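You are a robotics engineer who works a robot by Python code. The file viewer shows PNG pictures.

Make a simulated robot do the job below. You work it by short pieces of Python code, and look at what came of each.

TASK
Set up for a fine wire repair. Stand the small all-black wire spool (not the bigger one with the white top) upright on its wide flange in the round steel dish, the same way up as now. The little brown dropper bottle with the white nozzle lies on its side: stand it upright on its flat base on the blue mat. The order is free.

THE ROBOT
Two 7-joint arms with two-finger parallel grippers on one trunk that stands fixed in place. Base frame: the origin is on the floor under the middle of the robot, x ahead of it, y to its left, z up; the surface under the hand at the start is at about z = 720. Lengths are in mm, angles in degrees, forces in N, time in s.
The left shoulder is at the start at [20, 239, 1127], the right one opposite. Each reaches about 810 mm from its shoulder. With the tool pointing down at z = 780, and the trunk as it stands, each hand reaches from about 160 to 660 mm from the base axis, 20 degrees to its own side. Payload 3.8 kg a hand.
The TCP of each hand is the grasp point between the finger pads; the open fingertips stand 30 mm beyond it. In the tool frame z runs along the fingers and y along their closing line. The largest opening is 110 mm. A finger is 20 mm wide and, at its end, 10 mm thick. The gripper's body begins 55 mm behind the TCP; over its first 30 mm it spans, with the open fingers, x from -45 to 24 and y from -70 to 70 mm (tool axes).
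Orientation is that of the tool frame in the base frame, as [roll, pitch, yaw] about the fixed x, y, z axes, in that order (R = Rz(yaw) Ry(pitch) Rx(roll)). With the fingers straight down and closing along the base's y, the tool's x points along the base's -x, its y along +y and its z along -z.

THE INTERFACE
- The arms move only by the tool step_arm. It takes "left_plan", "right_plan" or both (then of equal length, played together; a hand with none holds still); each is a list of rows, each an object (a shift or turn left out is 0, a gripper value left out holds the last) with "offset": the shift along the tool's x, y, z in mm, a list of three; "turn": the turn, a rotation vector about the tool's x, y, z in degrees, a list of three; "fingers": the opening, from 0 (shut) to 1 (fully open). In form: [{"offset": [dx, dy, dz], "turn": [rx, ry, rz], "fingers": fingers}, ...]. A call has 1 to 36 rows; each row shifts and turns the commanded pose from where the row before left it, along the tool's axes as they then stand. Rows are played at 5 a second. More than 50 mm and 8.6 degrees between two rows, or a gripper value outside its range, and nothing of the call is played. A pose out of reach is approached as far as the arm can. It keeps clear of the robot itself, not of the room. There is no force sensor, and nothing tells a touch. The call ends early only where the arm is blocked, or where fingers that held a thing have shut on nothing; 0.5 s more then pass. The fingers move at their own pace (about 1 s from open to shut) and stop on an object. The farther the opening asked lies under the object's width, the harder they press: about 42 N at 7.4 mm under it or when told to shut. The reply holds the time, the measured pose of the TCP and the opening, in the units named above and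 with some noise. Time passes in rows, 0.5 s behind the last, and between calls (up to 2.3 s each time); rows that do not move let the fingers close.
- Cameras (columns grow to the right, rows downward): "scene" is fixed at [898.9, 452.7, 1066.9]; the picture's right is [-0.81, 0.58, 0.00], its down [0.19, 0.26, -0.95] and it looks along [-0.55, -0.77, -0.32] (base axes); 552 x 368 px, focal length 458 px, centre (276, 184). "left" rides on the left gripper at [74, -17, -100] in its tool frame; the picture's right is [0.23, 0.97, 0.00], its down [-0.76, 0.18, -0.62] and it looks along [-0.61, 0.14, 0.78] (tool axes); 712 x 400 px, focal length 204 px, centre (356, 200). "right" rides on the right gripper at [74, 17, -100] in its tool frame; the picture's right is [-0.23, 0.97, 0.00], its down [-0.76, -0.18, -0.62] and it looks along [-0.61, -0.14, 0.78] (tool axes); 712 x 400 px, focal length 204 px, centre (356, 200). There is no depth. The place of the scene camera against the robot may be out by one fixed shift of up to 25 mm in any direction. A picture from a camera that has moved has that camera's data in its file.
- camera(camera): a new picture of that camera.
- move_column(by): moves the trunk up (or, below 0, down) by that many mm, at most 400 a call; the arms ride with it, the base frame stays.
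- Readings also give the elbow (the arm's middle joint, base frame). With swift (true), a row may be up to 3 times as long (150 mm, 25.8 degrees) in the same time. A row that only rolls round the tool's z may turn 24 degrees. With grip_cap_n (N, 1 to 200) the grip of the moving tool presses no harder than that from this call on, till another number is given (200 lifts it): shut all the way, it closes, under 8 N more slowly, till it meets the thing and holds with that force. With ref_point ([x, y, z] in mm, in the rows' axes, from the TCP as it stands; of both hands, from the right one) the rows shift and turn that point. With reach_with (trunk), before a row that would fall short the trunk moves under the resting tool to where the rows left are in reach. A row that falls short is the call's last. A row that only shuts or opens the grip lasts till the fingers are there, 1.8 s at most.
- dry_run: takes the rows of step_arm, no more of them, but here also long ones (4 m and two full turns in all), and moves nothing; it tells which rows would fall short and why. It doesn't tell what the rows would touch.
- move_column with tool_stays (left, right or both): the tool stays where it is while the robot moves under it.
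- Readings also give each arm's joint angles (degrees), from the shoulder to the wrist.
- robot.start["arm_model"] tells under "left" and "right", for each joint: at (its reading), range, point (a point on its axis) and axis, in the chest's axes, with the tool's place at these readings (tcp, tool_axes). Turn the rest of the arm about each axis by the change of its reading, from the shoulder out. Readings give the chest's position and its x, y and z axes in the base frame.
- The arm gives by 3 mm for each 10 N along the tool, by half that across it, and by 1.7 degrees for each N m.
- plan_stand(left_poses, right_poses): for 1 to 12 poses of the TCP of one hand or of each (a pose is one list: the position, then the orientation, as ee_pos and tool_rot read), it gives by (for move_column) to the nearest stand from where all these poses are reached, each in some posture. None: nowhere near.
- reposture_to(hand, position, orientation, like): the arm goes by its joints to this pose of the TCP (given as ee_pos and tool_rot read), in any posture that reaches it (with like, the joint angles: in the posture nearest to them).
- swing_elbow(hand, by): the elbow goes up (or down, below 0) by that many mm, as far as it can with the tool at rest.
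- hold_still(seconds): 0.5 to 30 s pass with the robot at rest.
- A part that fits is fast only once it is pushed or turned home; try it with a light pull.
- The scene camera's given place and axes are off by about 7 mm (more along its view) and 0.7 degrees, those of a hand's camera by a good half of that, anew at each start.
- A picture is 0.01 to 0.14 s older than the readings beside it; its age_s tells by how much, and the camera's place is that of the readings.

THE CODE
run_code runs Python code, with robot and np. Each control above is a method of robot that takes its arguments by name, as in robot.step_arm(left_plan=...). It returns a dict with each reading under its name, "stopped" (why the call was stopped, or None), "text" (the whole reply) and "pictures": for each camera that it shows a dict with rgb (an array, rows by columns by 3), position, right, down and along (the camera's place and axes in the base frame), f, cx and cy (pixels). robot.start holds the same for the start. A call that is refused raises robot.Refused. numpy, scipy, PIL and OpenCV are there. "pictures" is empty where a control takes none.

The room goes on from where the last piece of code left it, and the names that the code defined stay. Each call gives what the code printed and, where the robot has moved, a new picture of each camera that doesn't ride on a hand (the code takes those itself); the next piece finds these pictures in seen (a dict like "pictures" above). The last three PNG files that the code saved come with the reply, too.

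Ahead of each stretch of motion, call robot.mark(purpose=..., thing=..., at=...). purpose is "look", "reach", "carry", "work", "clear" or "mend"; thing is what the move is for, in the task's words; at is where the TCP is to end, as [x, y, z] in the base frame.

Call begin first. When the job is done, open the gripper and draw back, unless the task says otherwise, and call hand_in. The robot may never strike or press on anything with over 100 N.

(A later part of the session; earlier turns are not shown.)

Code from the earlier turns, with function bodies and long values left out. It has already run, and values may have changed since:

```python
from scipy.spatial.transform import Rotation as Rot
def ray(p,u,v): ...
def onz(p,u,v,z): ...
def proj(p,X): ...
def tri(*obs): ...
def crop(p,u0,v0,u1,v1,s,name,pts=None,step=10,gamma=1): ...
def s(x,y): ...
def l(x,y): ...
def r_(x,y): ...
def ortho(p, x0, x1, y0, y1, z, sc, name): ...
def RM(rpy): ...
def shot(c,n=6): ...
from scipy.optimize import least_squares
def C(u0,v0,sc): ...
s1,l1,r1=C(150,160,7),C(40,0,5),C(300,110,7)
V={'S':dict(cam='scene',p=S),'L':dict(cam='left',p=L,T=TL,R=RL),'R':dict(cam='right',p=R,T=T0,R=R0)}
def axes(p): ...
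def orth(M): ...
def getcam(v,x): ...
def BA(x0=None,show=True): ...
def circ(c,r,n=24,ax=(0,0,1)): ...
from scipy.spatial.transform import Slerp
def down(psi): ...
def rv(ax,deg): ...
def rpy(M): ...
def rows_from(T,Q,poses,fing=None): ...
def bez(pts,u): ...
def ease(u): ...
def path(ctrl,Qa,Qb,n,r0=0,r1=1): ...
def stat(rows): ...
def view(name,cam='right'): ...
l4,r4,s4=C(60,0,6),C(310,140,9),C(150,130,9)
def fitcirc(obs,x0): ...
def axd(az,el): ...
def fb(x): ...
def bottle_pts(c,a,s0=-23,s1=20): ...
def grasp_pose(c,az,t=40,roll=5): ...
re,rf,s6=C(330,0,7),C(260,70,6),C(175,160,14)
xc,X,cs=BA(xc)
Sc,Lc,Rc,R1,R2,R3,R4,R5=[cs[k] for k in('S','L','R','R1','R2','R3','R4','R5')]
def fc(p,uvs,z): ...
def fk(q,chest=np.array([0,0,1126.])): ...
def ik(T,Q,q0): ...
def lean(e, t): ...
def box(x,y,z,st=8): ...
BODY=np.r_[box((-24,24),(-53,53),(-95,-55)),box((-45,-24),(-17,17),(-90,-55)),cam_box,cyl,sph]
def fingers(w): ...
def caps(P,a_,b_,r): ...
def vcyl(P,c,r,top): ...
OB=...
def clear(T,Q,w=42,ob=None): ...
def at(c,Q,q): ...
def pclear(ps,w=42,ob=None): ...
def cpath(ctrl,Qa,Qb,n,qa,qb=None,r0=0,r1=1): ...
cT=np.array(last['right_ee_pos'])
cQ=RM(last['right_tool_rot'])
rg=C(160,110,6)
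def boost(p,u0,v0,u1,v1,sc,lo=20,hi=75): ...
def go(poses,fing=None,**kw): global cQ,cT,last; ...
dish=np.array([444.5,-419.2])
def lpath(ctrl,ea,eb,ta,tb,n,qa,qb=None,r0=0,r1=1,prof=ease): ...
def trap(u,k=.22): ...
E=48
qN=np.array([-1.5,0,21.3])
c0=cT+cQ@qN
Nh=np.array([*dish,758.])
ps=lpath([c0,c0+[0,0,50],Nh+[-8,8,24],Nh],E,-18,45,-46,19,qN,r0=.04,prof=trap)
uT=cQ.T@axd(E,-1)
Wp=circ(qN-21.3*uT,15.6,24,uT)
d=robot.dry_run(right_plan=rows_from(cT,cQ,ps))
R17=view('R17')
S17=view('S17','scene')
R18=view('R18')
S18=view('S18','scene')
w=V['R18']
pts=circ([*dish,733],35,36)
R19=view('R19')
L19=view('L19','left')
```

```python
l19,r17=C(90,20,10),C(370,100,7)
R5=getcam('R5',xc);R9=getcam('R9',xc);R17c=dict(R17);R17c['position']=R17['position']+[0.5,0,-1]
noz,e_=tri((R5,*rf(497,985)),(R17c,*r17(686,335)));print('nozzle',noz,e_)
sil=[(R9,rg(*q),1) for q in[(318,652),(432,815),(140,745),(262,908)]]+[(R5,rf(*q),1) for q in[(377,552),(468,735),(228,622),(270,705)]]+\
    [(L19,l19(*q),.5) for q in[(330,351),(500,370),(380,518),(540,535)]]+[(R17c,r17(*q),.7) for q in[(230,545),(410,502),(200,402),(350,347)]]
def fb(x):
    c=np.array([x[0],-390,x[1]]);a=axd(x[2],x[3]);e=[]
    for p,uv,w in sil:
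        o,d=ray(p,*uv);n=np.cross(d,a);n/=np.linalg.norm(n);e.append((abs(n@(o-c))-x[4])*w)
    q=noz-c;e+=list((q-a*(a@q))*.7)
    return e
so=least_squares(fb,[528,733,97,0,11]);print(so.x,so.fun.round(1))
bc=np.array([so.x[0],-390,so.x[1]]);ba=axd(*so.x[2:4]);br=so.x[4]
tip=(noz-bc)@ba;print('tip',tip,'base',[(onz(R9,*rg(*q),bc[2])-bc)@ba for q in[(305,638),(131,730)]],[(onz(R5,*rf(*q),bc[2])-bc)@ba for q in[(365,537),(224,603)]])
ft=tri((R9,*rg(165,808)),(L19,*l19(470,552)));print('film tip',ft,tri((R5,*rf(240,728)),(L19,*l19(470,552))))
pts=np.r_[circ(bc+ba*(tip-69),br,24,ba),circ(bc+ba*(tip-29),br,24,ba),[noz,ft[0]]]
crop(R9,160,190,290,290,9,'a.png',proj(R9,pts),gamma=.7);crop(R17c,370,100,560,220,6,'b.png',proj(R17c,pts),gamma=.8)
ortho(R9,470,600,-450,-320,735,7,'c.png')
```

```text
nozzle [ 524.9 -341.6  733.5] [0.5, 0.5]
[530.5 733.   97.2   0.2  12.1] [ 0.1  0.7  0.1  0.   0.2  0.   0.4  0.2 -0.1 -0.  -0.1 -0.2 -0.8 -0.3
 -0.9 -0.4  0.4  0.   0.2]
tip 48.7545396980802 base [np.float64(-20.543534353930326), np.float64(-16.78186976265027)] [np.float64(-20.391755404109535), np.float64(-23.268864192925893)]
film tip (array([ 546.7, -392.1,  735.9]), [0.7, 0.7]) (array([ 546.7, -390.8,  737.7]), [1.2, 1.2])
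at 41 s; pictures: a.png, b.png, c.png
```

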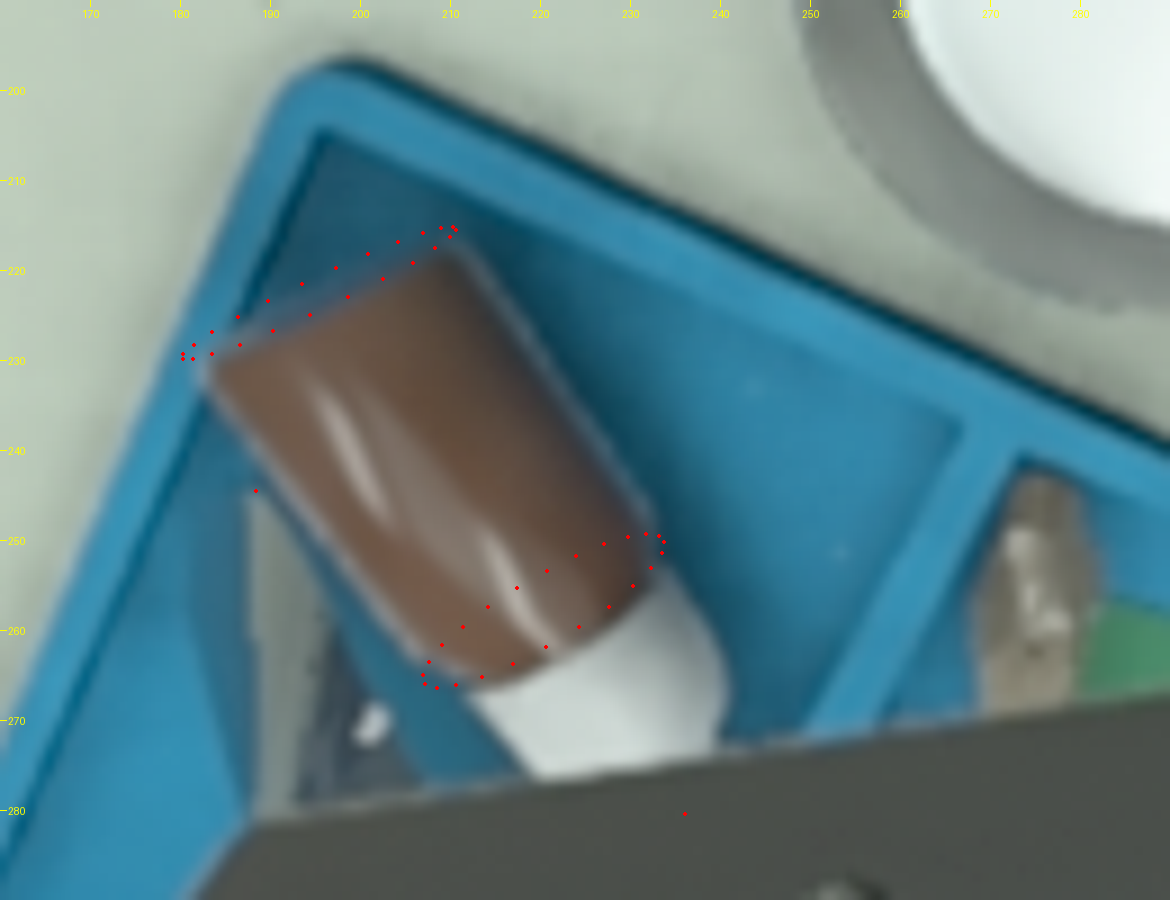

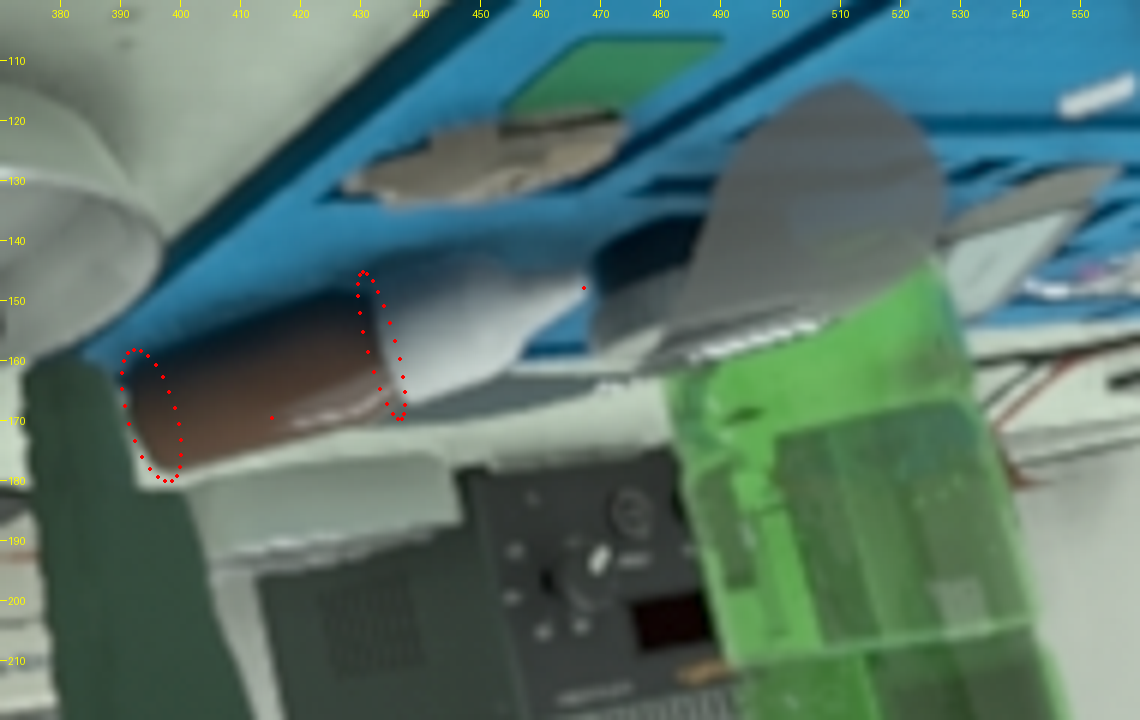

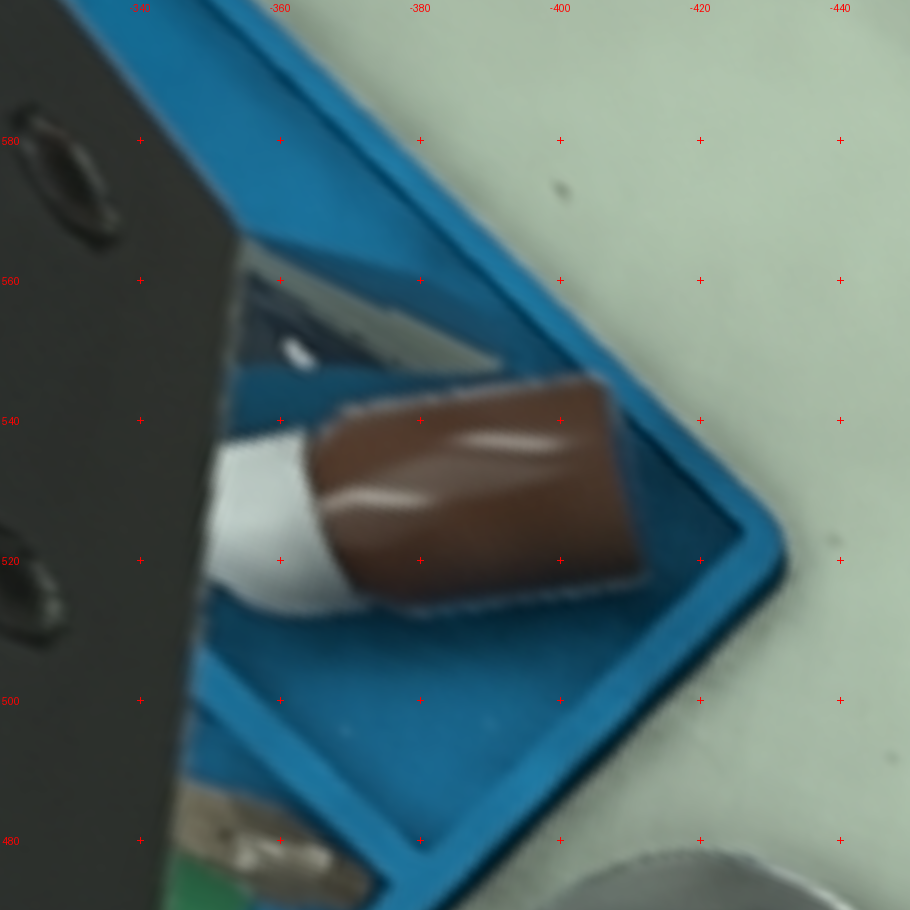

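```python
def dense(p): p=np.array(p,float);return np.concatenate([np.linspace(a_,b_,40) for a_,b_ in zip(p[:-1],p[1:])])
cL=[l19(*q) for q in[(470,552),(490,582),(560,628),(620,665),(680,702),(740,738),(790,757),(870,755),(940,743),(1000,728),(1040,700),(1052,640),(1030,560),(980,440)]]
c17=dense([r17(*q) for q in[(400,497),(440,497),(520,493),(600,483),(700,459),(780,434),(850,415),(950,385),(1030,340),(1085,300),(1105,240)]])
r9=C(160,190,9);c9=dense([r9(*q) for q in[(252,485),(246,520),(249,650),(253,815)]])
aH=axd(97.2,0);latH=np.array([aH[1],-aH[0],0])
def al(P): return np.array([(P-bc)@aH,(P-bc)@latH,P[2]])
zs=np.arange(722,765,.5);FE=[]
for uv in cL:
    out=[]
    for p,cv in((R17c,c17),(R9,c9)):
        e=[np.linalg.norm(cv-proj(p,onz(L19,*uv,z)),axis=1).min() for z in zs];P_=onz(L19,*uv,zs[np.argmin(e)]);out.append((al(P_),round(min(e),1)))
    print(out)
print('green',tri((Sc,168,143),(L19,*l1(465,753))),al(np.array([599,-304,0.])))
g=[(R17c,r17(775,460)),(R17c,r17(1140,470)),(Sc,s4(68,400)),(Sc,s4(305,400)),(R1,(163,245)),(R1,(226,262))]
def fg(x):
    e=[]
    for p,uv in g:
        o,d=ray(p,*uv);n=np.array([d[1],-d[0]]);n/=np.linalg.norm(n);e.append(abs(n@(o[:2]-x[:2]))-x[2])
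    return e
so=least_squares(fg,[599,-304,23]);print(so.x,so.fun)
# bottle profile from the first close view
a_=R5['rgb'];crop(R5,290,150,370,250,11,'a.png',proj(R5,np.array([bc+aH*s_+latH*l_ for s_ in range(-20,51,5) for l_ in(-12,-10,0)])),gamma=.8)
crop(R17c,385,130,485,190,13,'b.png',proj(R17c,np.array([bc+aH*s_+[0,0,l_] for s_ in range(-20,51,5) for l_ in(12,10,0)])),gamma=.8)
```

```text
[(array([  4.8,  13.4, 745. ]), np.float64(5.0)), (array([ -4.3,  15.4, 735. ]), np.float64(1.4))]
[(array([  4.3,  18. , 743.5]), np.float64(4.1)), (array([ 18.5,  14.7, 759. ]), np.float64(0.7))]
[(array([  9.5,  24.9, 740. ]), np.float64(0.1)), (array([ 21. ,  21.9, 753. ]), np.float64(1.8))]
[(array([ 18.3,  29.6, 741.5]), np.float64(0.2)), (array([ 23.5,  28.1, 747.5]), np.float64(2.2))]
[(array([ 26.7,  34.4, 742.5]), np.float64(0.0)), (array([ 25.9,  34.7, 741.5]), np.float64(2.6))]
[(array([ 34.5,  39.4, 742.5]), np.float64(0.1)), (array([ 28.7,  41.3, 735.5]), np.float64(2.7))]
[(array([ 42. ,  41.7, 742.5]), np.float64(0.2)), (array([ 31.8,  45.2, 730. ]), np.float64(0.6))]
[(array([ 56.1,  40.1, 742. ]), np.float64(0.1)), (array([ 40.5,  45.5, 722. ]), np.float64(9.5))]
[(array([ 69.8,  36.7, 742.5]), np.float64(0.2)), (array([ 54.5,  42.1, 722. ]), np.float64(22.3))]
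[(array([ 80.4,  33.5, 741. ]), np.float64(0.3)), (array([ 66.8,  38.3, 722. ]), np.float64(34.1))]
[(array([ 87.9,  28.6, 739. ]), np.float64(0.1)), (array([ 76.1,  32.7, 722. ]), np.float64(44.4))]
[(array([ 91.7,  19.3, 736. ]), np.float64(0.3)), (array([ 82.1,  22.3, 722. ]), np.float64(55.1))]
[(array([ 91.6,   7.2, 734.5]), np.float64(1.4)), (array([ 83.1,   9.6, 722. ]), np.float64(64.3))]
[(array([ 91.1, -10.3, 736. ]), np.float64(6.8)), (array([ 81.5,  -8.3, 722. ]), np.float64(76.7))]
green (array([ 599. , -303. ,  886.4]), [0.8, 0.8]) [76.7 78.7  0. ]
[ 599.6 -303.1   22.9] [ 0.3 -1.3 -0.3  0.6 -0.3  1. ]
at 41 s; pictures: a.png, b.png
```

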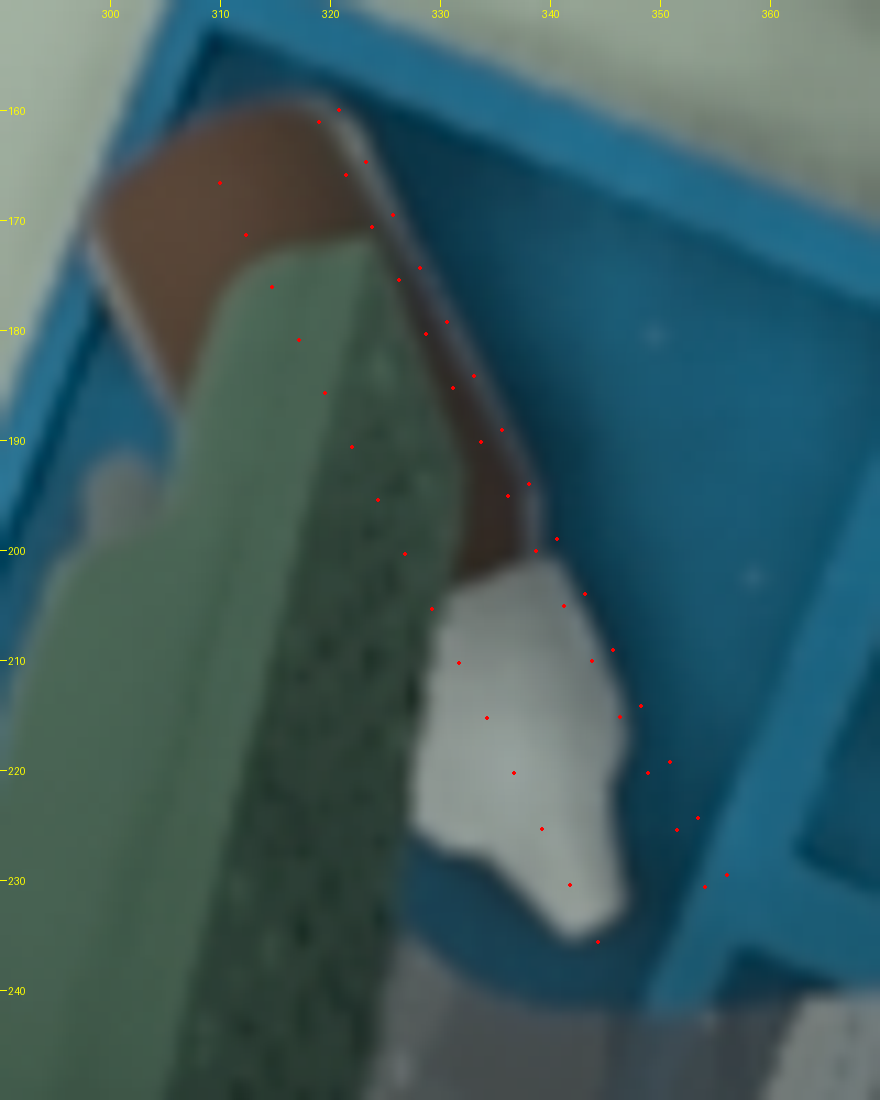

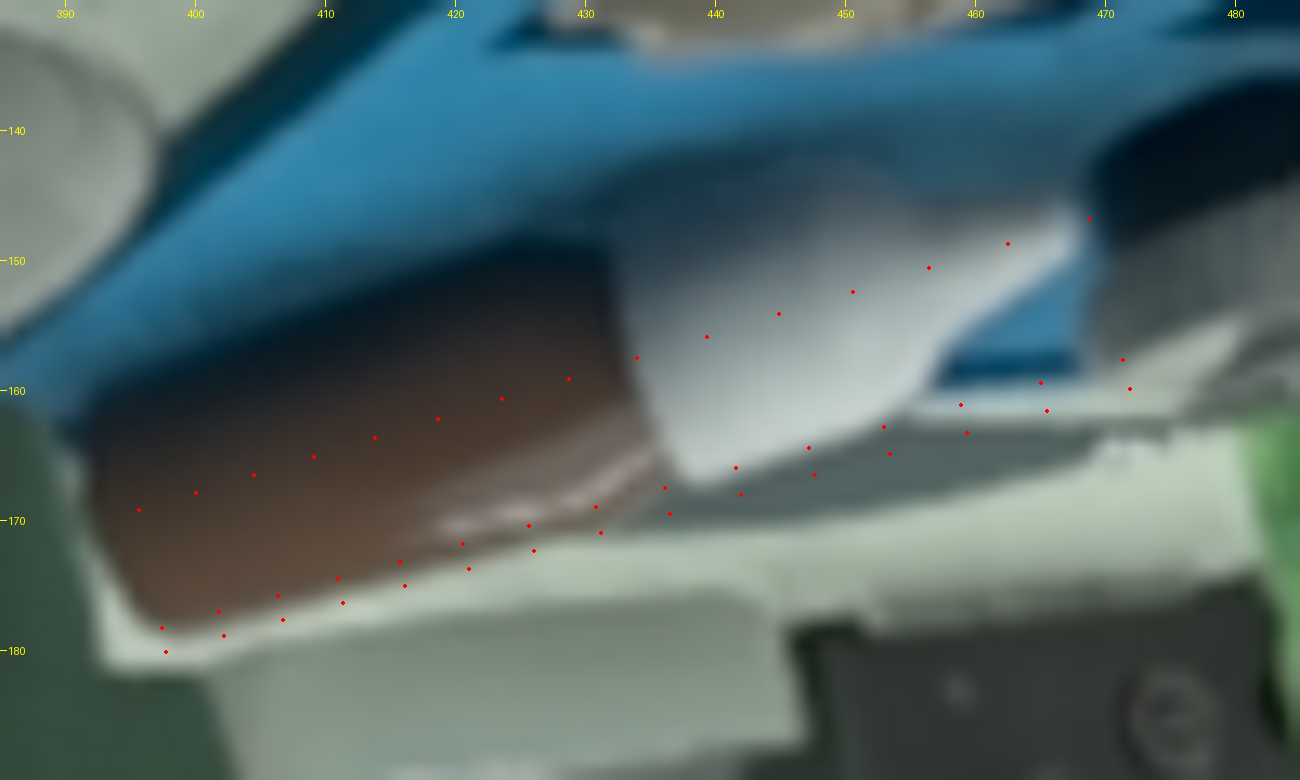

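```python
OB['green']=lambda P:np.minimum(vcyl(P,[599.4,-303.5],23.5,850),vcyl(P,[599.4,-303.5],16,888))
OB['film']=lambda P:np.min([caps(P,bc*[1,1,0]+aH*p[0]+latH*p[1]+[0,0,p[2]],bc*[1,1,0]+aH*q[0]+latH*q[1]+[0,0,q[2]],1) for p,q in zip(FP[:-1],FP[1:])],0)
FP=[(-4,15.5,735),(9.5,25,740),(27,34,742.5),(42,41.7,742.5),(70,36.7,742.5),(88,28,742),(92,7,742),(85,-15,740),(70,-20,735),(62,0,726),(45,25,723),(22,28,726),(-4,15.5,735)]
OB['spool']=lambda P:vcyl(P,dish,15.7,746.5)
OB['phone']=lambda P:caps(P,[535,-70,715],[620,-10,715],20)
def gpose(t,roll,s0,depth):
    Rr=rv(aH,-roll);Q=Rr@lean(97.2,t)
    corner=bc+Rr@(aH*s0+[0,0,-depth]);return corner-Q@[-10,0,30],Q
for t,roll in((20,4),(20,6),(20,8),(15,6),(30,6)):
    T,Q=gpose(t,roll,39.5,7.7);print(t,roll,clear(T,Q,29),(T+fingers(29)@Q.T)[:,2].min())
Tg,Qg=gpose(20,6,39.5,7.7)
qB=Qg.T@(bc+aH*29-Tg);print(qB)
c0=cT+cQ@qN;c1=c0+[0,0,20]
up=[(cT+[0,0,z],cQ) for z in(3,10,20)]
ch=bc+aH*29-Qg[:,2]*27-latH*0
n=20
sl=Slerp([0,1],Rot.from_matrix([cQ,Qg]))
ps=[]
for i in range(1,n+1):
    u=i/n;s_=1-(1-u)**1.5;Q=sl(trap(u,.2)).as_matrix();ps.append((bez([c1,c1+[0,0,30],ch+[-45,-25,35],ch],s_)-Q@(qN+(qB-qN)*u),Q))
print(pclear(ps,35),stat(rows_from(cT,cQ,up+ps)))
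print([clear(t,q,35)['green'] for t,q in ps])
PB=np.array([492,-152,722.])
for head in(0,10):
    Qp=rv([0,0,1],head-97.2)@rv(latH,90)@lean(97.2,20);Tp=at(PB+[0,0,48.5],Qp,qB)
    print(head,Qp@Qg.T@aH,clear(Tp,Qp,21),robot.dry_run(right_plan=rows_from(cT,cQ,up+ps+[(Tg,Qg),(Tg+[-10,0,50],Qg),(Tp+[0,0,30],Qp),(Tp,Qp)]))['text'])
    B=Tp+BODY@Qp.T;low=B[B[:,2]<738];print('low parts beyond mat edge by',((535-low[:,0]+low[:,1])/2**.5).min() if len(low) else None,B[:,2].min())
```

```text
20 4 {'iron': 171.4, 'cable': 65.3, 'glue': 62.7, 'dish': 40.2, 'green': 7.8, 'film': 2.4, 'heater': 145.7, 'spool': 58.9, 'phone': 211.8, 'tableB': 65.9} 723.5964938443533
20 6 {'iron': 168.7, 'cable': 64.5, 'glue': 60.1, 'dish': 40.3, 'green': 10.3, 'film': 3.2, 'heater': 145.5, 'spool': 58.2, 'phone': 212.2, 'tableB': 65.1} 722.7680046936918
20 8 {'iron': 166.0, 'cable': 63.7, 'glue': 57.5, 'dish': 40.4, 'green': 12.9, 'film': 4.0, 'heater': 145.4, 'spool': 57.6, 'phone': 212.6, 'tableB': 64.2} 721.9519655352533
15 6 {'iron': 163.9, 'cable': 70.5, 'glue': 65.6, 'dish': 40.2, 'green': 10.4, 'film': 3.2, 'heater': 144.3, 'spool': 56.6, 'phone': 219.8, 'tableB': 70.2} 722.7680046936918
30 6 {'iron': 177.9, 'cable': 51.2, 'glue': 49.3, 'dish': 40.8, 'green': 10.1, 'film': 3.2, 'heater': 146.2, 'spool': 60.3, 'phone': 194.3, 'tableB': 53.4} 722.7680046936918
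[ 2.5  0.  26.4]
{'iron': 49.2, 'cable': 54.3, 'glue': 67.0, 'dish': 22.8, 'green': 13.3, 'film': 17.4, 'heater': 148.3, 'spool': 10.2, 'phone': 214.2, 'tableB': 56.4} (23, np.float64(10.00000289999958), np.float64(7.722697149312538))
[139.8, 137.8, 135.0, 131.9, 128.6, 125.2, 121.8, 118.4, 113.0, 100.4, 88.7, 78.1, 68.0, 52.2, 38.2, 27.4, 20.9, 17.6, 14.8, 13.3]
0 [-0. -0.  1.] {'iron': 223.3, 'cable': 83.3, 'glue': 9.3, 'dish': 187.4, 'green': 141.1, 'film': 130.2, 'heater': 324.5, 'spool': 204.0, 'phone': 68.2, 'tableB': -7.3} every row is in reach
low parts beyond mat edge by 21.17962254206134 718.6752126191586
10 [-0. -0.  1.] {'iron': 189.3, 'cable': 71.7, 'glue': 11.0, 'dish': 172.8, 'green': 140.4, 'film': 128.6, 'heater': 324.1, 'spool': 189.1, 'phone': 70.1, 'tableB': -7.3} every row is in reach
low parts beyond mat edge by 2.4776176963678243 718.6752126191586
at 41 s; pictures: scene
```

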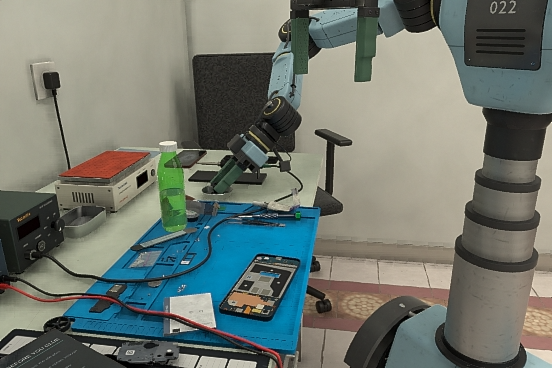

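```python
robot.mark(purpose='clear',thing='small all-black wire spool',at=(cT+[0,0,20]).round(1).tolist())
go(path([cT,cT+[0,0,20]],cQ,cQ,3),[35/110]*3)
R20=view('R20');S20=view('S20','scene')
crop(R20,280,90,430,220,6,'a.png',gamma=.7)
crop(S20,185,150,275,215,12,'b.png',gamma=.7)
```

```text
(3, np.float64(9.629436639804013), np.float64(0.0))
{'t': 42.3, 'right_ee_pos': [429.2, -414.7, 778.3], 'right_tool_rot': [179.8, 46.0, 161.8], 'right_grip_width': 35.6, 'right_joint angles': [52.4, 75.8, -90.1, 116.6, 9.3, -54.0, 95.7], 'right_elbow': [105.1, -546.8, 1061.7], "right joints allow a turn about the tool's z of": [80.0, -290.0]}
cmd [ 428.9 -414.1  778.1] [180.  46. 162.] stopped None
at 42 s; pictures: scene, a.png, b.png
```

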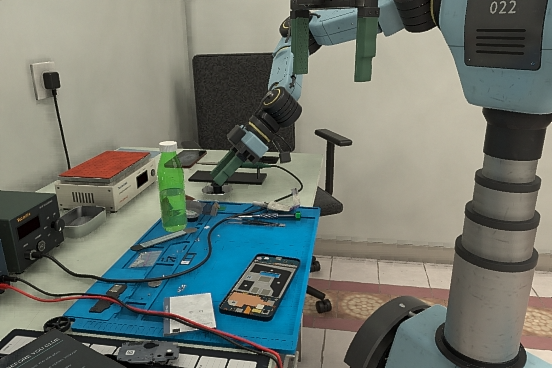

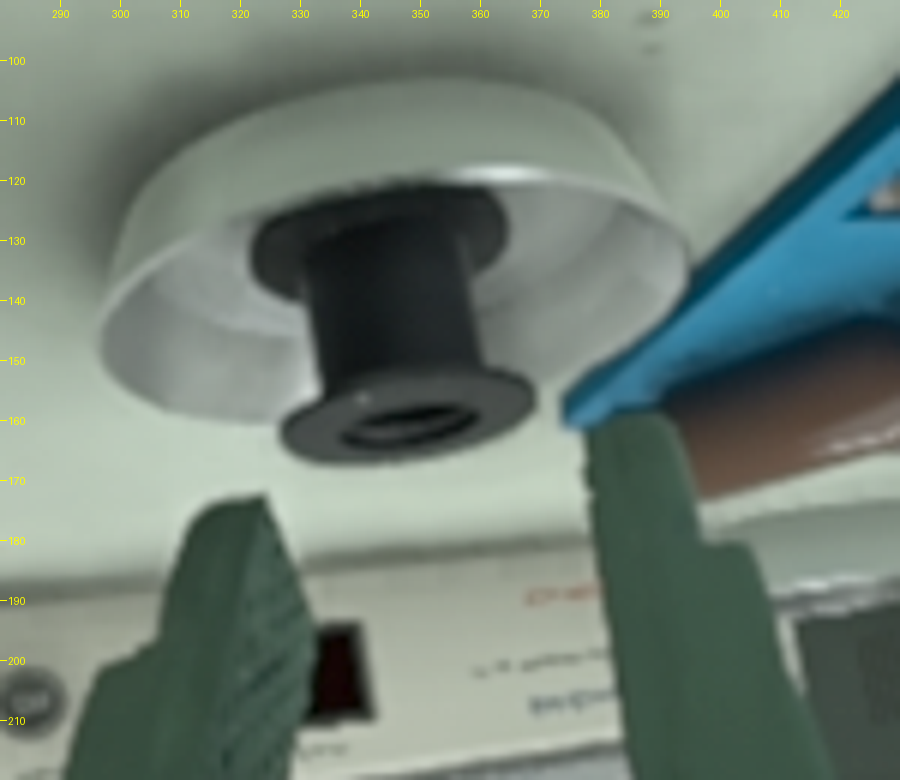

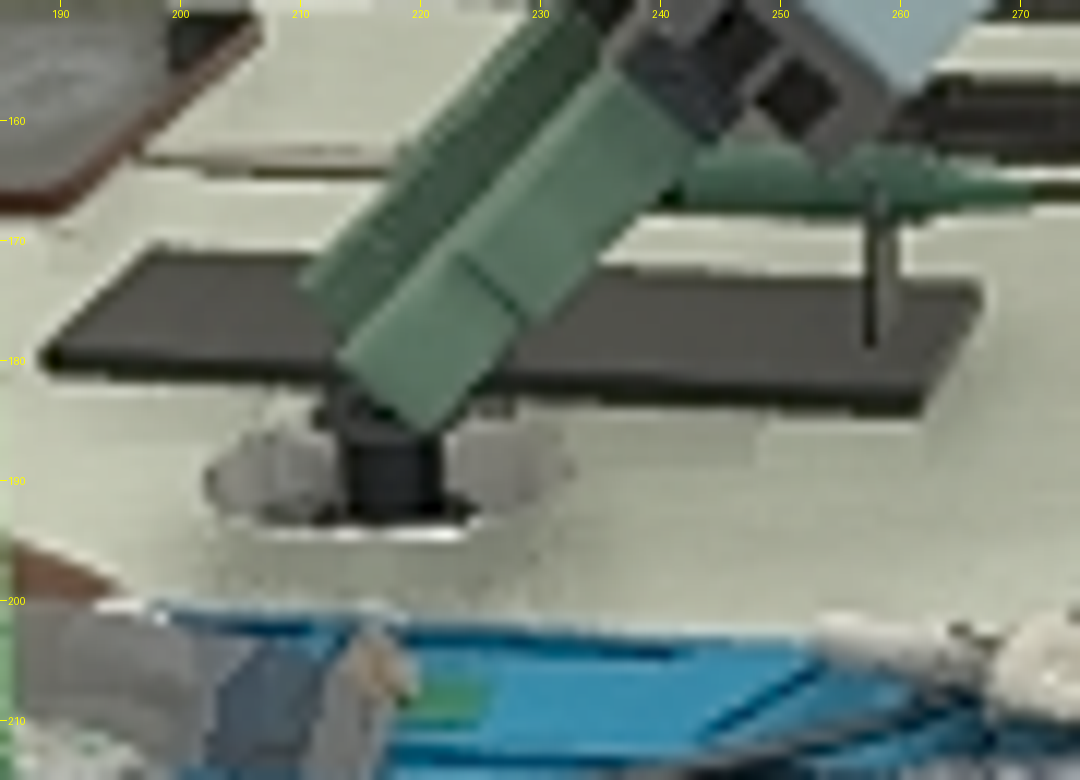

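```python
Tg,Qg=gpose(20,6,39.5,8.5);qB=Qg.T@(bc+aH*29-Tg)
c1=cT+cQ@qN;ch=bc+aH*29-Qg[:,2]*26
n=20;sl=Slerp([0,1],Rot.from_matrix([cQ,Qg]));ps=[]
for i in range(1,n+1):
    u=i/n;s_=1-(1-u)**1.4;Q=sl(trap(u,.2)).as_matrix();ps.append((bez([c1,c1+[0,0,35],ch+[-45,-25,30],ch],s_)-Q@(qN+(qB-qN)*u),Q))
print(pclear(ps,35))
d=robot.dry_run(right_plan=rows_from(cT,cQ,ps+[(Tg,Qg)]));assert 'every row' in d['text'] and min(pclear(ps,35).values())>8
robot.mark(purpose='reach',thing='little brown dropper bottle',at=Tg.round(1).tolist())
go(ps,[35/110]*8+[30/110]*12)
R21=view('R21');S21=view('S21','scene');w=V['R21']
pts=np.r_[[bc+aH*s_+latH*l_ for s_ in range(-20,51,5) for l_ in(-12,0,12)]]
crop(R21,280,100,440,250,7,'a.png',proj(R21,pts),gamma=.8)
crop(S21,130,80,290,235,6,'b.png',gamma=.8)
crop(R21,0,0,712,400,2,'c.png',step=20,gamma=.8)
```

```text
{'iron': 49.5, 'cable': 54.4, 'glue': 66.4, 'dish': 23.3, 'green': 13.1, 'film': 16.3, 'heater': 148.4, 'spool': 10.6, 'phone': 213.7, 'tableB': 56.8}
(20, np.float64(8.359662852053305), np.float64(7.722697149312538))
{'t': 46.8, 'right_ee_pos': [520.1, -342.0, 780.9], 'right_tool_rot': [-173.6, -19.9, -84.8], 'right_grip_width': 31.3, 'right_joint angles': [79.7, 43.5, -104.8, 83.2, 64.2, -75.2, -48.0], 'right_elbow': [267.6, -438.8, 1072.7], "right joints allow a turn about the tool's z of": [230.0, -130.0]}
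cmd [ 519.4 -341.8  780.3] [-173.6  -19.9  -85. ] stopped None
at 47 s; pictures: scene, a.png, b.png, c.png
```

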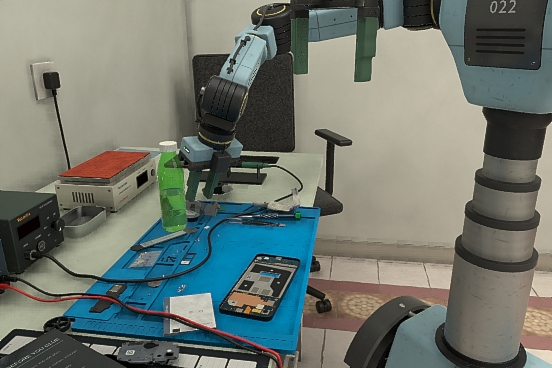

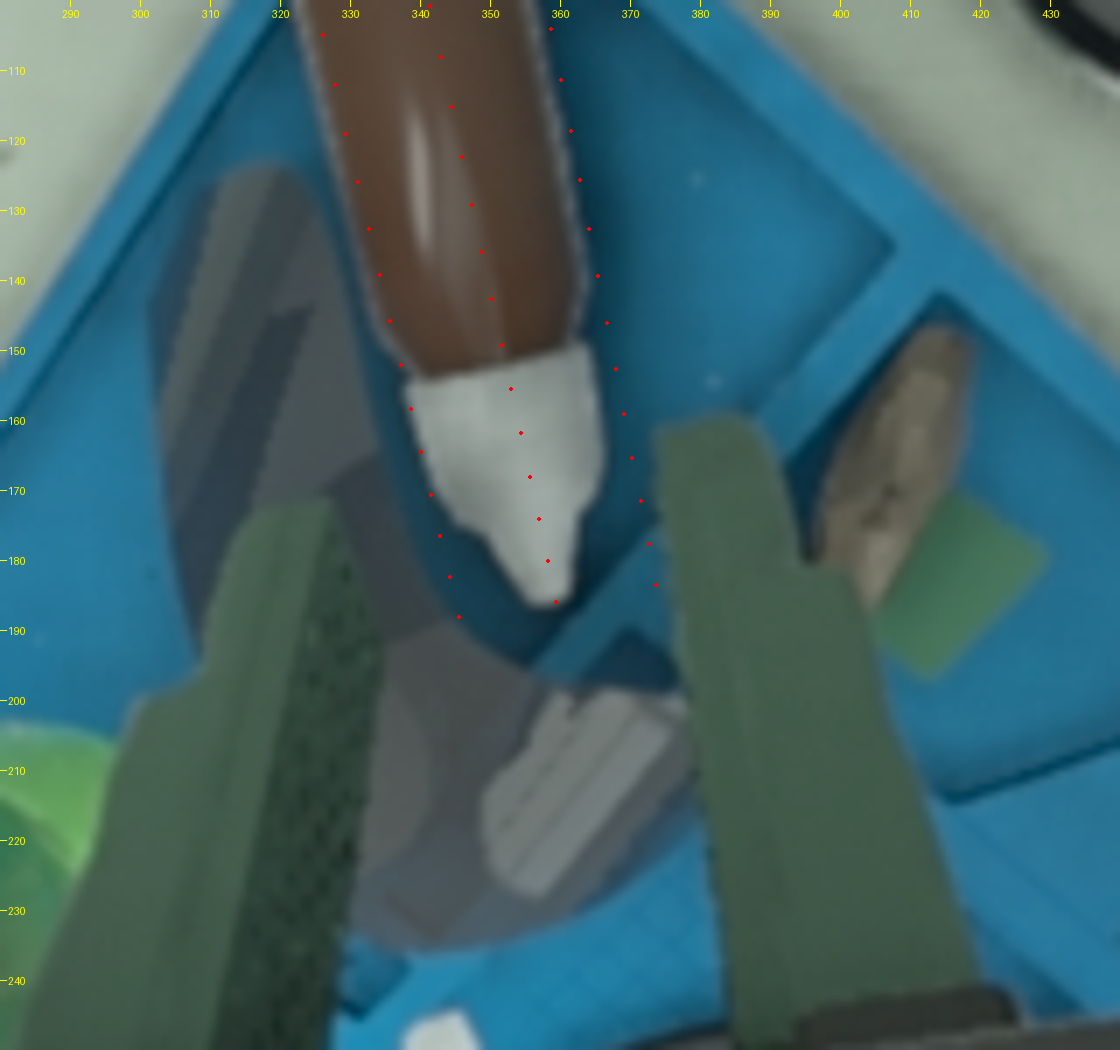

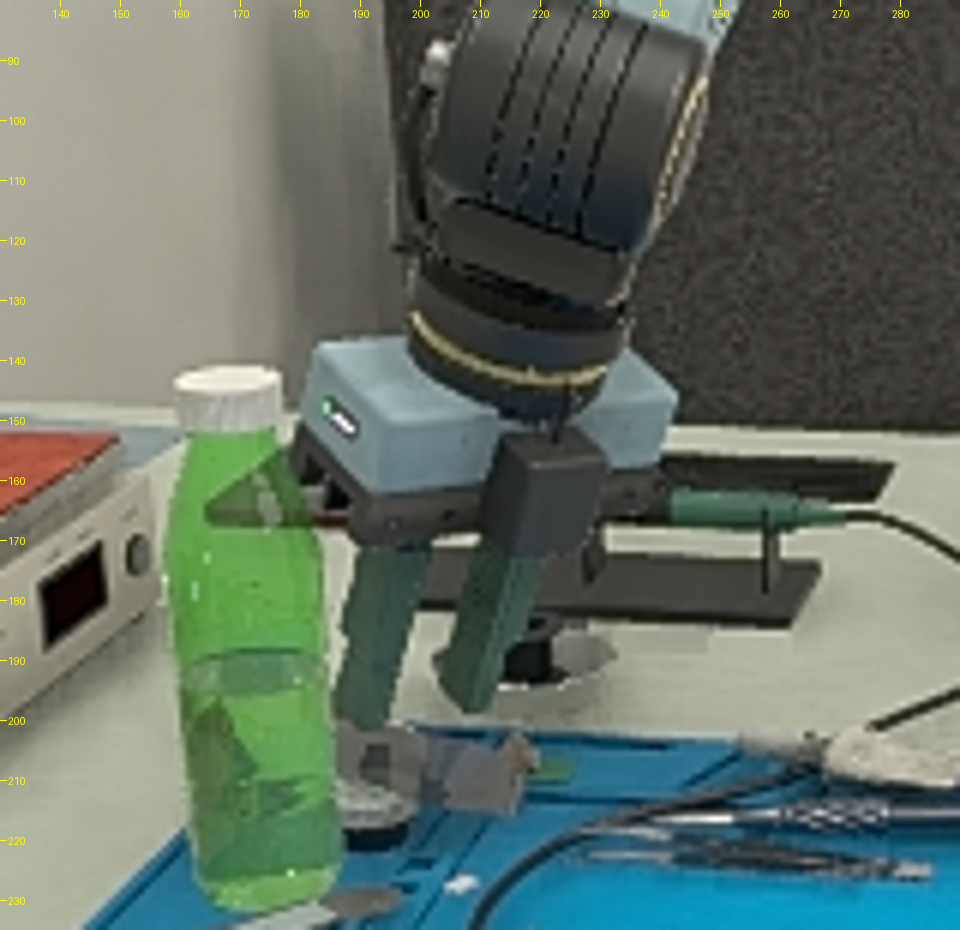

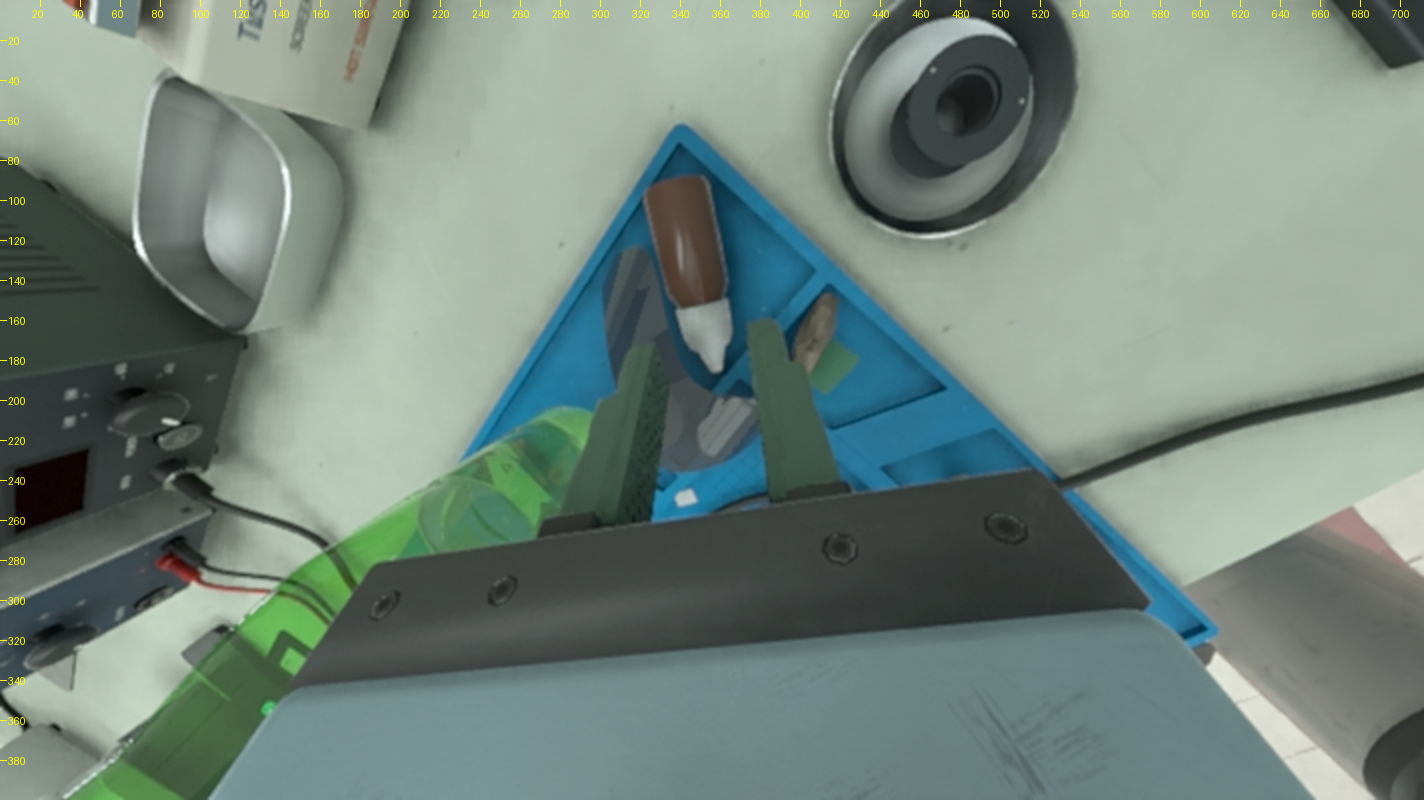

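```python
r21=C(280,100,7);L21=view('L21','left')
R21c=dict(R21);R21c['position']=R21['position']+[-.9,0,0]
inner=[r21(*q) for q in[(265,163),(305,180),(330,230),(348,310),(362,390),(381,455),(410,550),(452,622),(525,665),(600,686),(680,695)]]
outer=[r21(*q) for q in[(215,178),(170,230),(148,310),(155,420),(170,560),(198,665),(365,935),(430,952),(560,925),(690,835)]]
cLi=dense([l19(*q) for q in[(470,552),(520,541),(600,545),(680,540),(720,515),(740,450),(757,400),(785,340),(820,322)]])
cLo=dense(cL+[l19(920,365),l19(820,322)])
c9i=dense([r9(*q) for q in[(252,485),(272,498),(330,610),(390,700),(435,790)]])
c9o=dense([r9(*q) for q in[(235,465),(195,520),(183,600),(215,730),(245,815)]])
zs=np.arange(718,765,.5)
def sweep(uv,p,cv):
    e=[np.linalg.norm(cv-proj(p,onz(R21c,*uv,z)),axis=1).min() for z in zs];return al(onz(R21c,*uv,zs[np.argmin(e)])),float(round(min(e),1))
print('inner')
for uv in inner: print(sweep(uv,L19,cLi),sweep(uv,R9,c9i),sweep(uv,R17c,c17))
print('outer')
for uv in outer: print(sweep(uv,L19,cLo),sweep(uv,R9,c9o))
print('bottle',[al(onz(R21c,*r21(*q),733)) for q in[(403,385),(588,342),(432,490),(605,470),(548,607),(368,300),(588,270)]])
crop(R21,290,80,400,245,7,'a.png',gamma=.7)
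crop(R1,90,40,260,200,6,'b.png',gamma=.7)
```

```text
inner
(array([ -3.4,  18.6, 739.5]), 2.6) (array([ -4.3,  22.2, 729.5]), 1.5) (array([ -3.4,  18.6, 739.5]), 9.9)
(array([ -0.9,  14.9, 739. ]), 0.2) (array([ -1.2,  16.4, 734.5]), 0.1) (array([ -0.8,  14.4, 740.5]), 8.5)
(array([  4.6,  13.2, 740. ]), 0.0) (array([  4.5,  13.5, 739. ]), 0.1) (array([  4.6,  12.9, 741. ]), 3.7)
(array([ 12.8,  11.2, 746.5]), 0.0) (array([ 12.9,  13.2, 740.5]), 0.2) (array([ 12.9,  12.4, 743. ]), 0.2)
(array([ 20.5,   9.5, 753.5]), 0.0) (array([ 21.4,  13.8, 740.5]), 0.2) (array([ 21.1,  12.5, 744.5]), 0.2)
(array([ 27. ,   8.7, 755. ]), 0.0) (array([ 28.3,  12.3, 744. ]), 0.1) (array([ 28. ,  11.6, 746. ]), 0.2)
(array([ 36.9,   8. , 755. ]), 0.1) (array([ 39.4,  12.2, 742. ]), 9.1) (array([ 38.4,  10.5, 747.5]), 0.1)
(array([ 46.2,   6.8, 750.5]), 0.1) (array([ 48. ,   8.9, 743.5]), 19.0) (array([ 46.8,   7.6, 748. ]), 0.2)
(array([ 53.2,   0.9, 747. ]), 0.1) (array([ 51.7,  -0.4, 752. ]), 28.2) (array([ 52.6,   0.4, 749. ]), 0.1)
(array([ 57.4,  -6.4, 745. ]), 0.0) (array([ 52.2,  -9.8, 761.5]), 35.2) (array([ 55.7,  -7.6, 750.5]), 0.3)
(array([ 61.2, -14.3, 740.5]), 0.1) (array([ 53.3, -17.8, 764.5]), 41.4) (array([ 57.6, -15.9, 751.5]), 0.2)
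outer
(array([ -5. ,  32.7, 719. ]), 0.0) (array([ -3.8,  27.5, 732. ]), 1.8)
(array([ -0.6,  40.6, 718. ]), 1.5) (array([ -0.5,  40.3, 718.5]), 1.9)
(array([  8. ,  46.3, 718. ]), 1.6) (array([  8. ,  46.3, 718. ]), 0.3)
(array([ 21.4,  49.4, 718.5]), 0.6) (array([ 21. ,  46.2, 725. ]), 0.1)
(array([ 36.7,  43.7, 736.5]), 0.2) (array([ 38.6,  49.6, 725. ]), 4.7)
(array([ 44.4,  32.4, 759. ]), 0.1) (array([ 54.7,  53.6, 718. ]), 17.2)
(array([ 86.3,  29.9, 741.5]), 0.1) (array([ 90.6,  33.6, 733. ]), 56.8)
(array([ 90.9,  23.1, 739. ]), 0.2) (array([ 87. ,  20.2, 746.5]), 62.8)
(array([ 91.3,   7. , 734.5]), 0.1) (array([ 76. ,  -1.3, 764.5]), 68.3)
(array([ 84.4, -10.3, 727. ]), 0.2) (array([ 67.7, -16.2, 764.5]), 70.1)
bottle [array([ 22.3,  11.3, 733. ]), array([ 21.7, -10.5, 733. ]), array([ 34.6,  10.8, 733. ]), array([ 35.9,  -9.6, 733. ]), array([ 50.6,   0.2, 733. ]), array([ 12.4,  13.1, 733. ]), array([ 14.3, -11.9, 733. ])]
at 47 s; pictures: a.png, b.png
```

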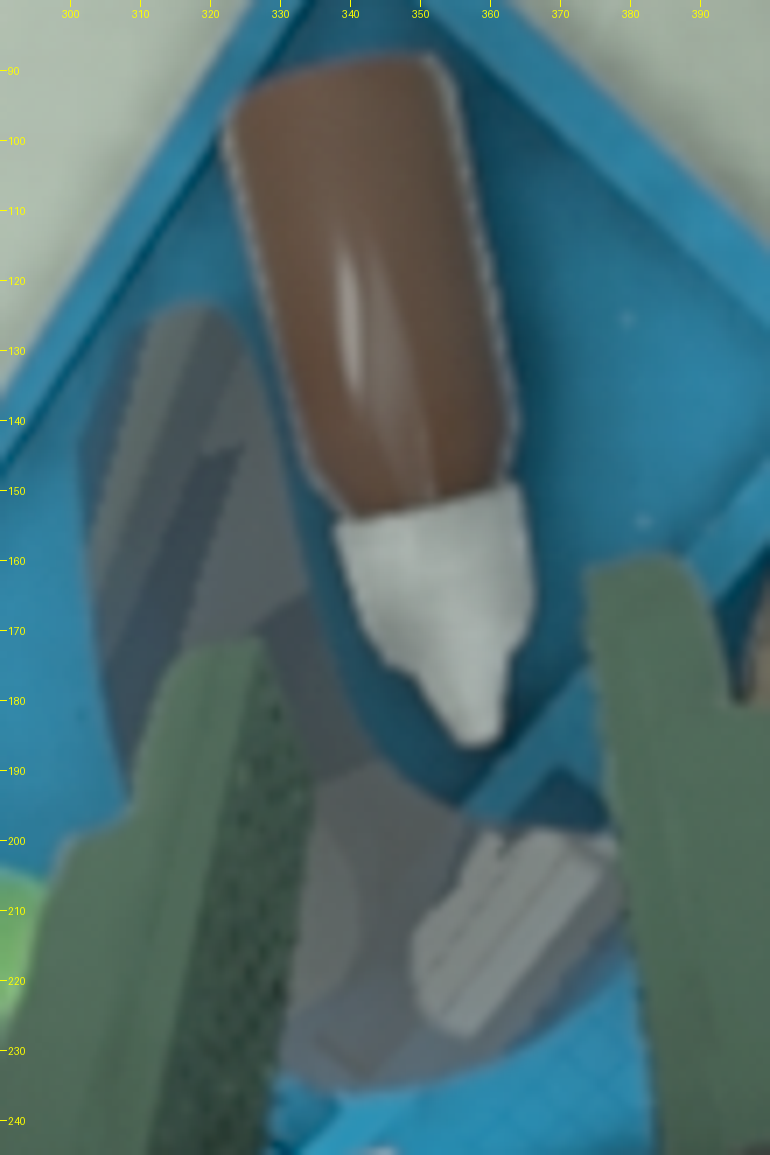

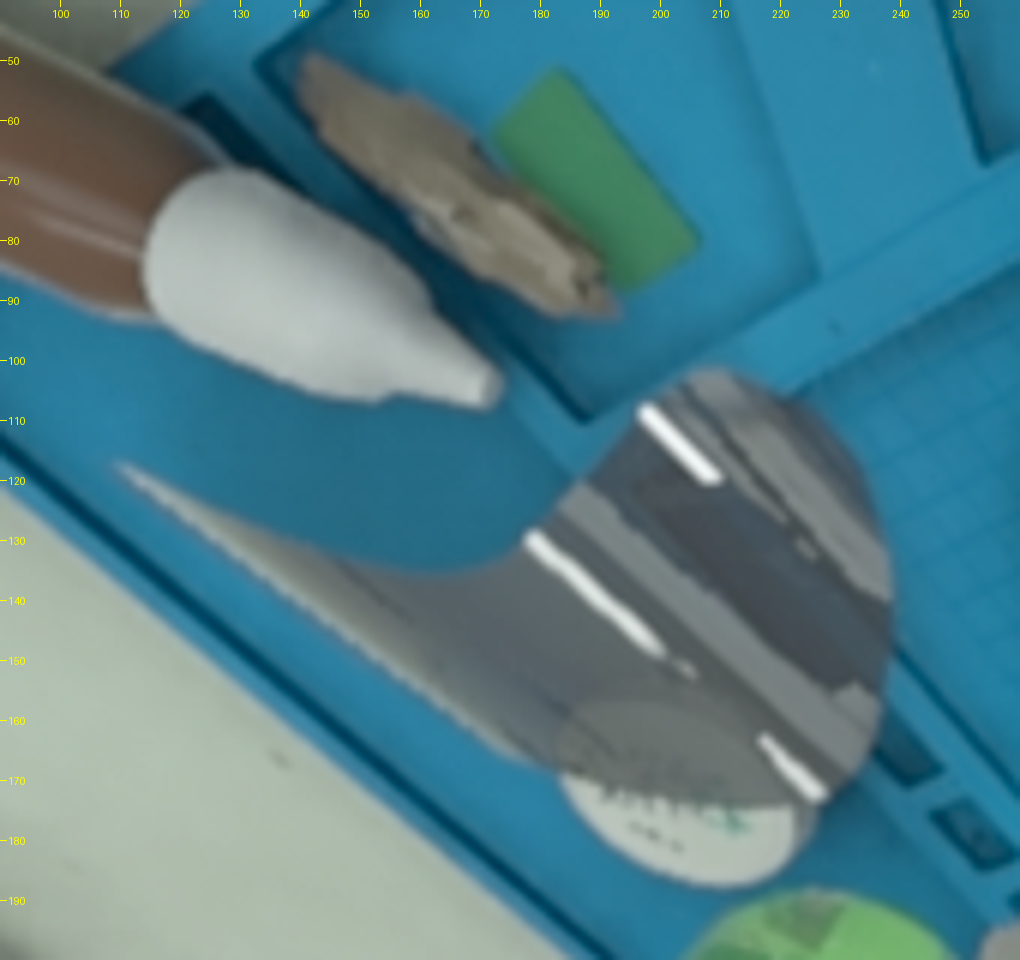

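```python
rz=C(290,80,7)
print('base corners',[al(onz(R21c,*rz(*q),733)) for q in[(228,105),(440,55),(220,135),(455,90)]])
bc=bc+latH*.7
FP=[(-5,32,720),(-4.3,22,730),(-1,15,738),(4.6,12.5,740),(12.8,10.5,746),(20.5,9,752),(27,8,754),(37,7.5,754),(46,6,750.5),(53,0,747),(57,-7,745),(61,-15,740),(84,-10,727),(91,23,739),(86,30,742),(55,35,752),(37,44,737),(21,48,720),(-5,32,720)]
Tg,Qg=gpose(10,0,-8,6.8);qB=np.array([0,0,30.])
c0=cT+cQ@qB;cg=Tg+Qg@qB
ps=cpath([c0,c0+[0,0,12]-aH*12,cg+[0,0,55]-aH*2,cg+[0,0,18],cg],cQ,Qg,11,qB,r1=.7)
print(pclear(ps,30),clear(Tg,Qg,30));print([clear(t,q,30)['film'] for t,q in ps]);print([al(t+q@[-10,0,30]) for t,q in ps])
d=robot.dry_run(right_plan=rows_from(cT,cQ,ps));assert 'every row' in d['text'] and pclear(ps,30)['green']>8
robot.mark(purpose='reach',thing='little brown dropper bottle',at=Tg.round(1).tolist())
go(ps)
R22=view('R22');S22=view('S22','scene');w=V['R22']
print(al(w['T']+w['R']@[-10,0,30]))
crop(R22,280,120,440,270,7,'a.png',gamma=.8)
crop(S22,160,150,260,235,10,'b.png',gamma=.8)
```

```text
base corners [array([-21.9,  12.1, 733. ]), array([-21.1, -10.9, 733. ]), array([-19.4,  13.7, 733. ]), array([-17.6, -11.8, 733. ])]
{'iron': 140.5, 'cable': 69.7, 'glue': 72.9, 'dish': 29.5, 'green': 9.8, 'film': 2.4, 'heater': 96.1, 'spool': 43.5, 'phone': 216.0, 'tableB': 77.8} {'iron': 140.5, 'cable': 105.6, 'glue': 109.4, 'dish': 29.5, 'green': 32.3, 'film': 2.4, 'heater': 96.1, 'spool': 43.5, 'phone': 270.9, 'tableB': 77.8}
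[3.9, 4.6, 6.4, 9.8, 14.4, 16.8, 12.6, 6.2, 3.6, 2.6, 2.4]
[array([ 47.2,  -2.4, 750. ]), array([ 42.9,  -2.3, 753.4]), array([ 34.7,  -2.1, 758.1]), array([ 23.3,  -1.6, 762.1]), array([ 11.3,  -1.1, 762.9]), array([  1.4,  -0.6, 759. ]), array([ -4.7,  -0.2, 751.1]), array([ -7.3,  -0.1, 741.5]), array([ -8. ,  -0. , 733.1]), array([ -8. ,  -0. , 727.9]), array([ -8. ,   0. , 726.2])]
(11, np.float64(13.163200332745832), np.float64(2.2394433281509936))
{'t': 49.3, 'right_ee_pos': [532.0, -401.6, 758.0], 'right_tool_rot': [-180.0, -10.1, -83.1], 'right_grip_width': 31.3, 'right_joint angles': [76.5, 44.1, -101.8, 64.6, 79.7, -69.5, -71.6], 'right_elbow': [264.6, -441.4, 1063.4], "right joints allow a turn about the tool's z of": [240.0, -100.0]}
cmd [ 532.8 -402.5  757.5] [-180.   -10.   -82.8] stopped None
[ -7.1  -0.7 726.7]
at 49 s; pictures: scene, a.png, b.png
```

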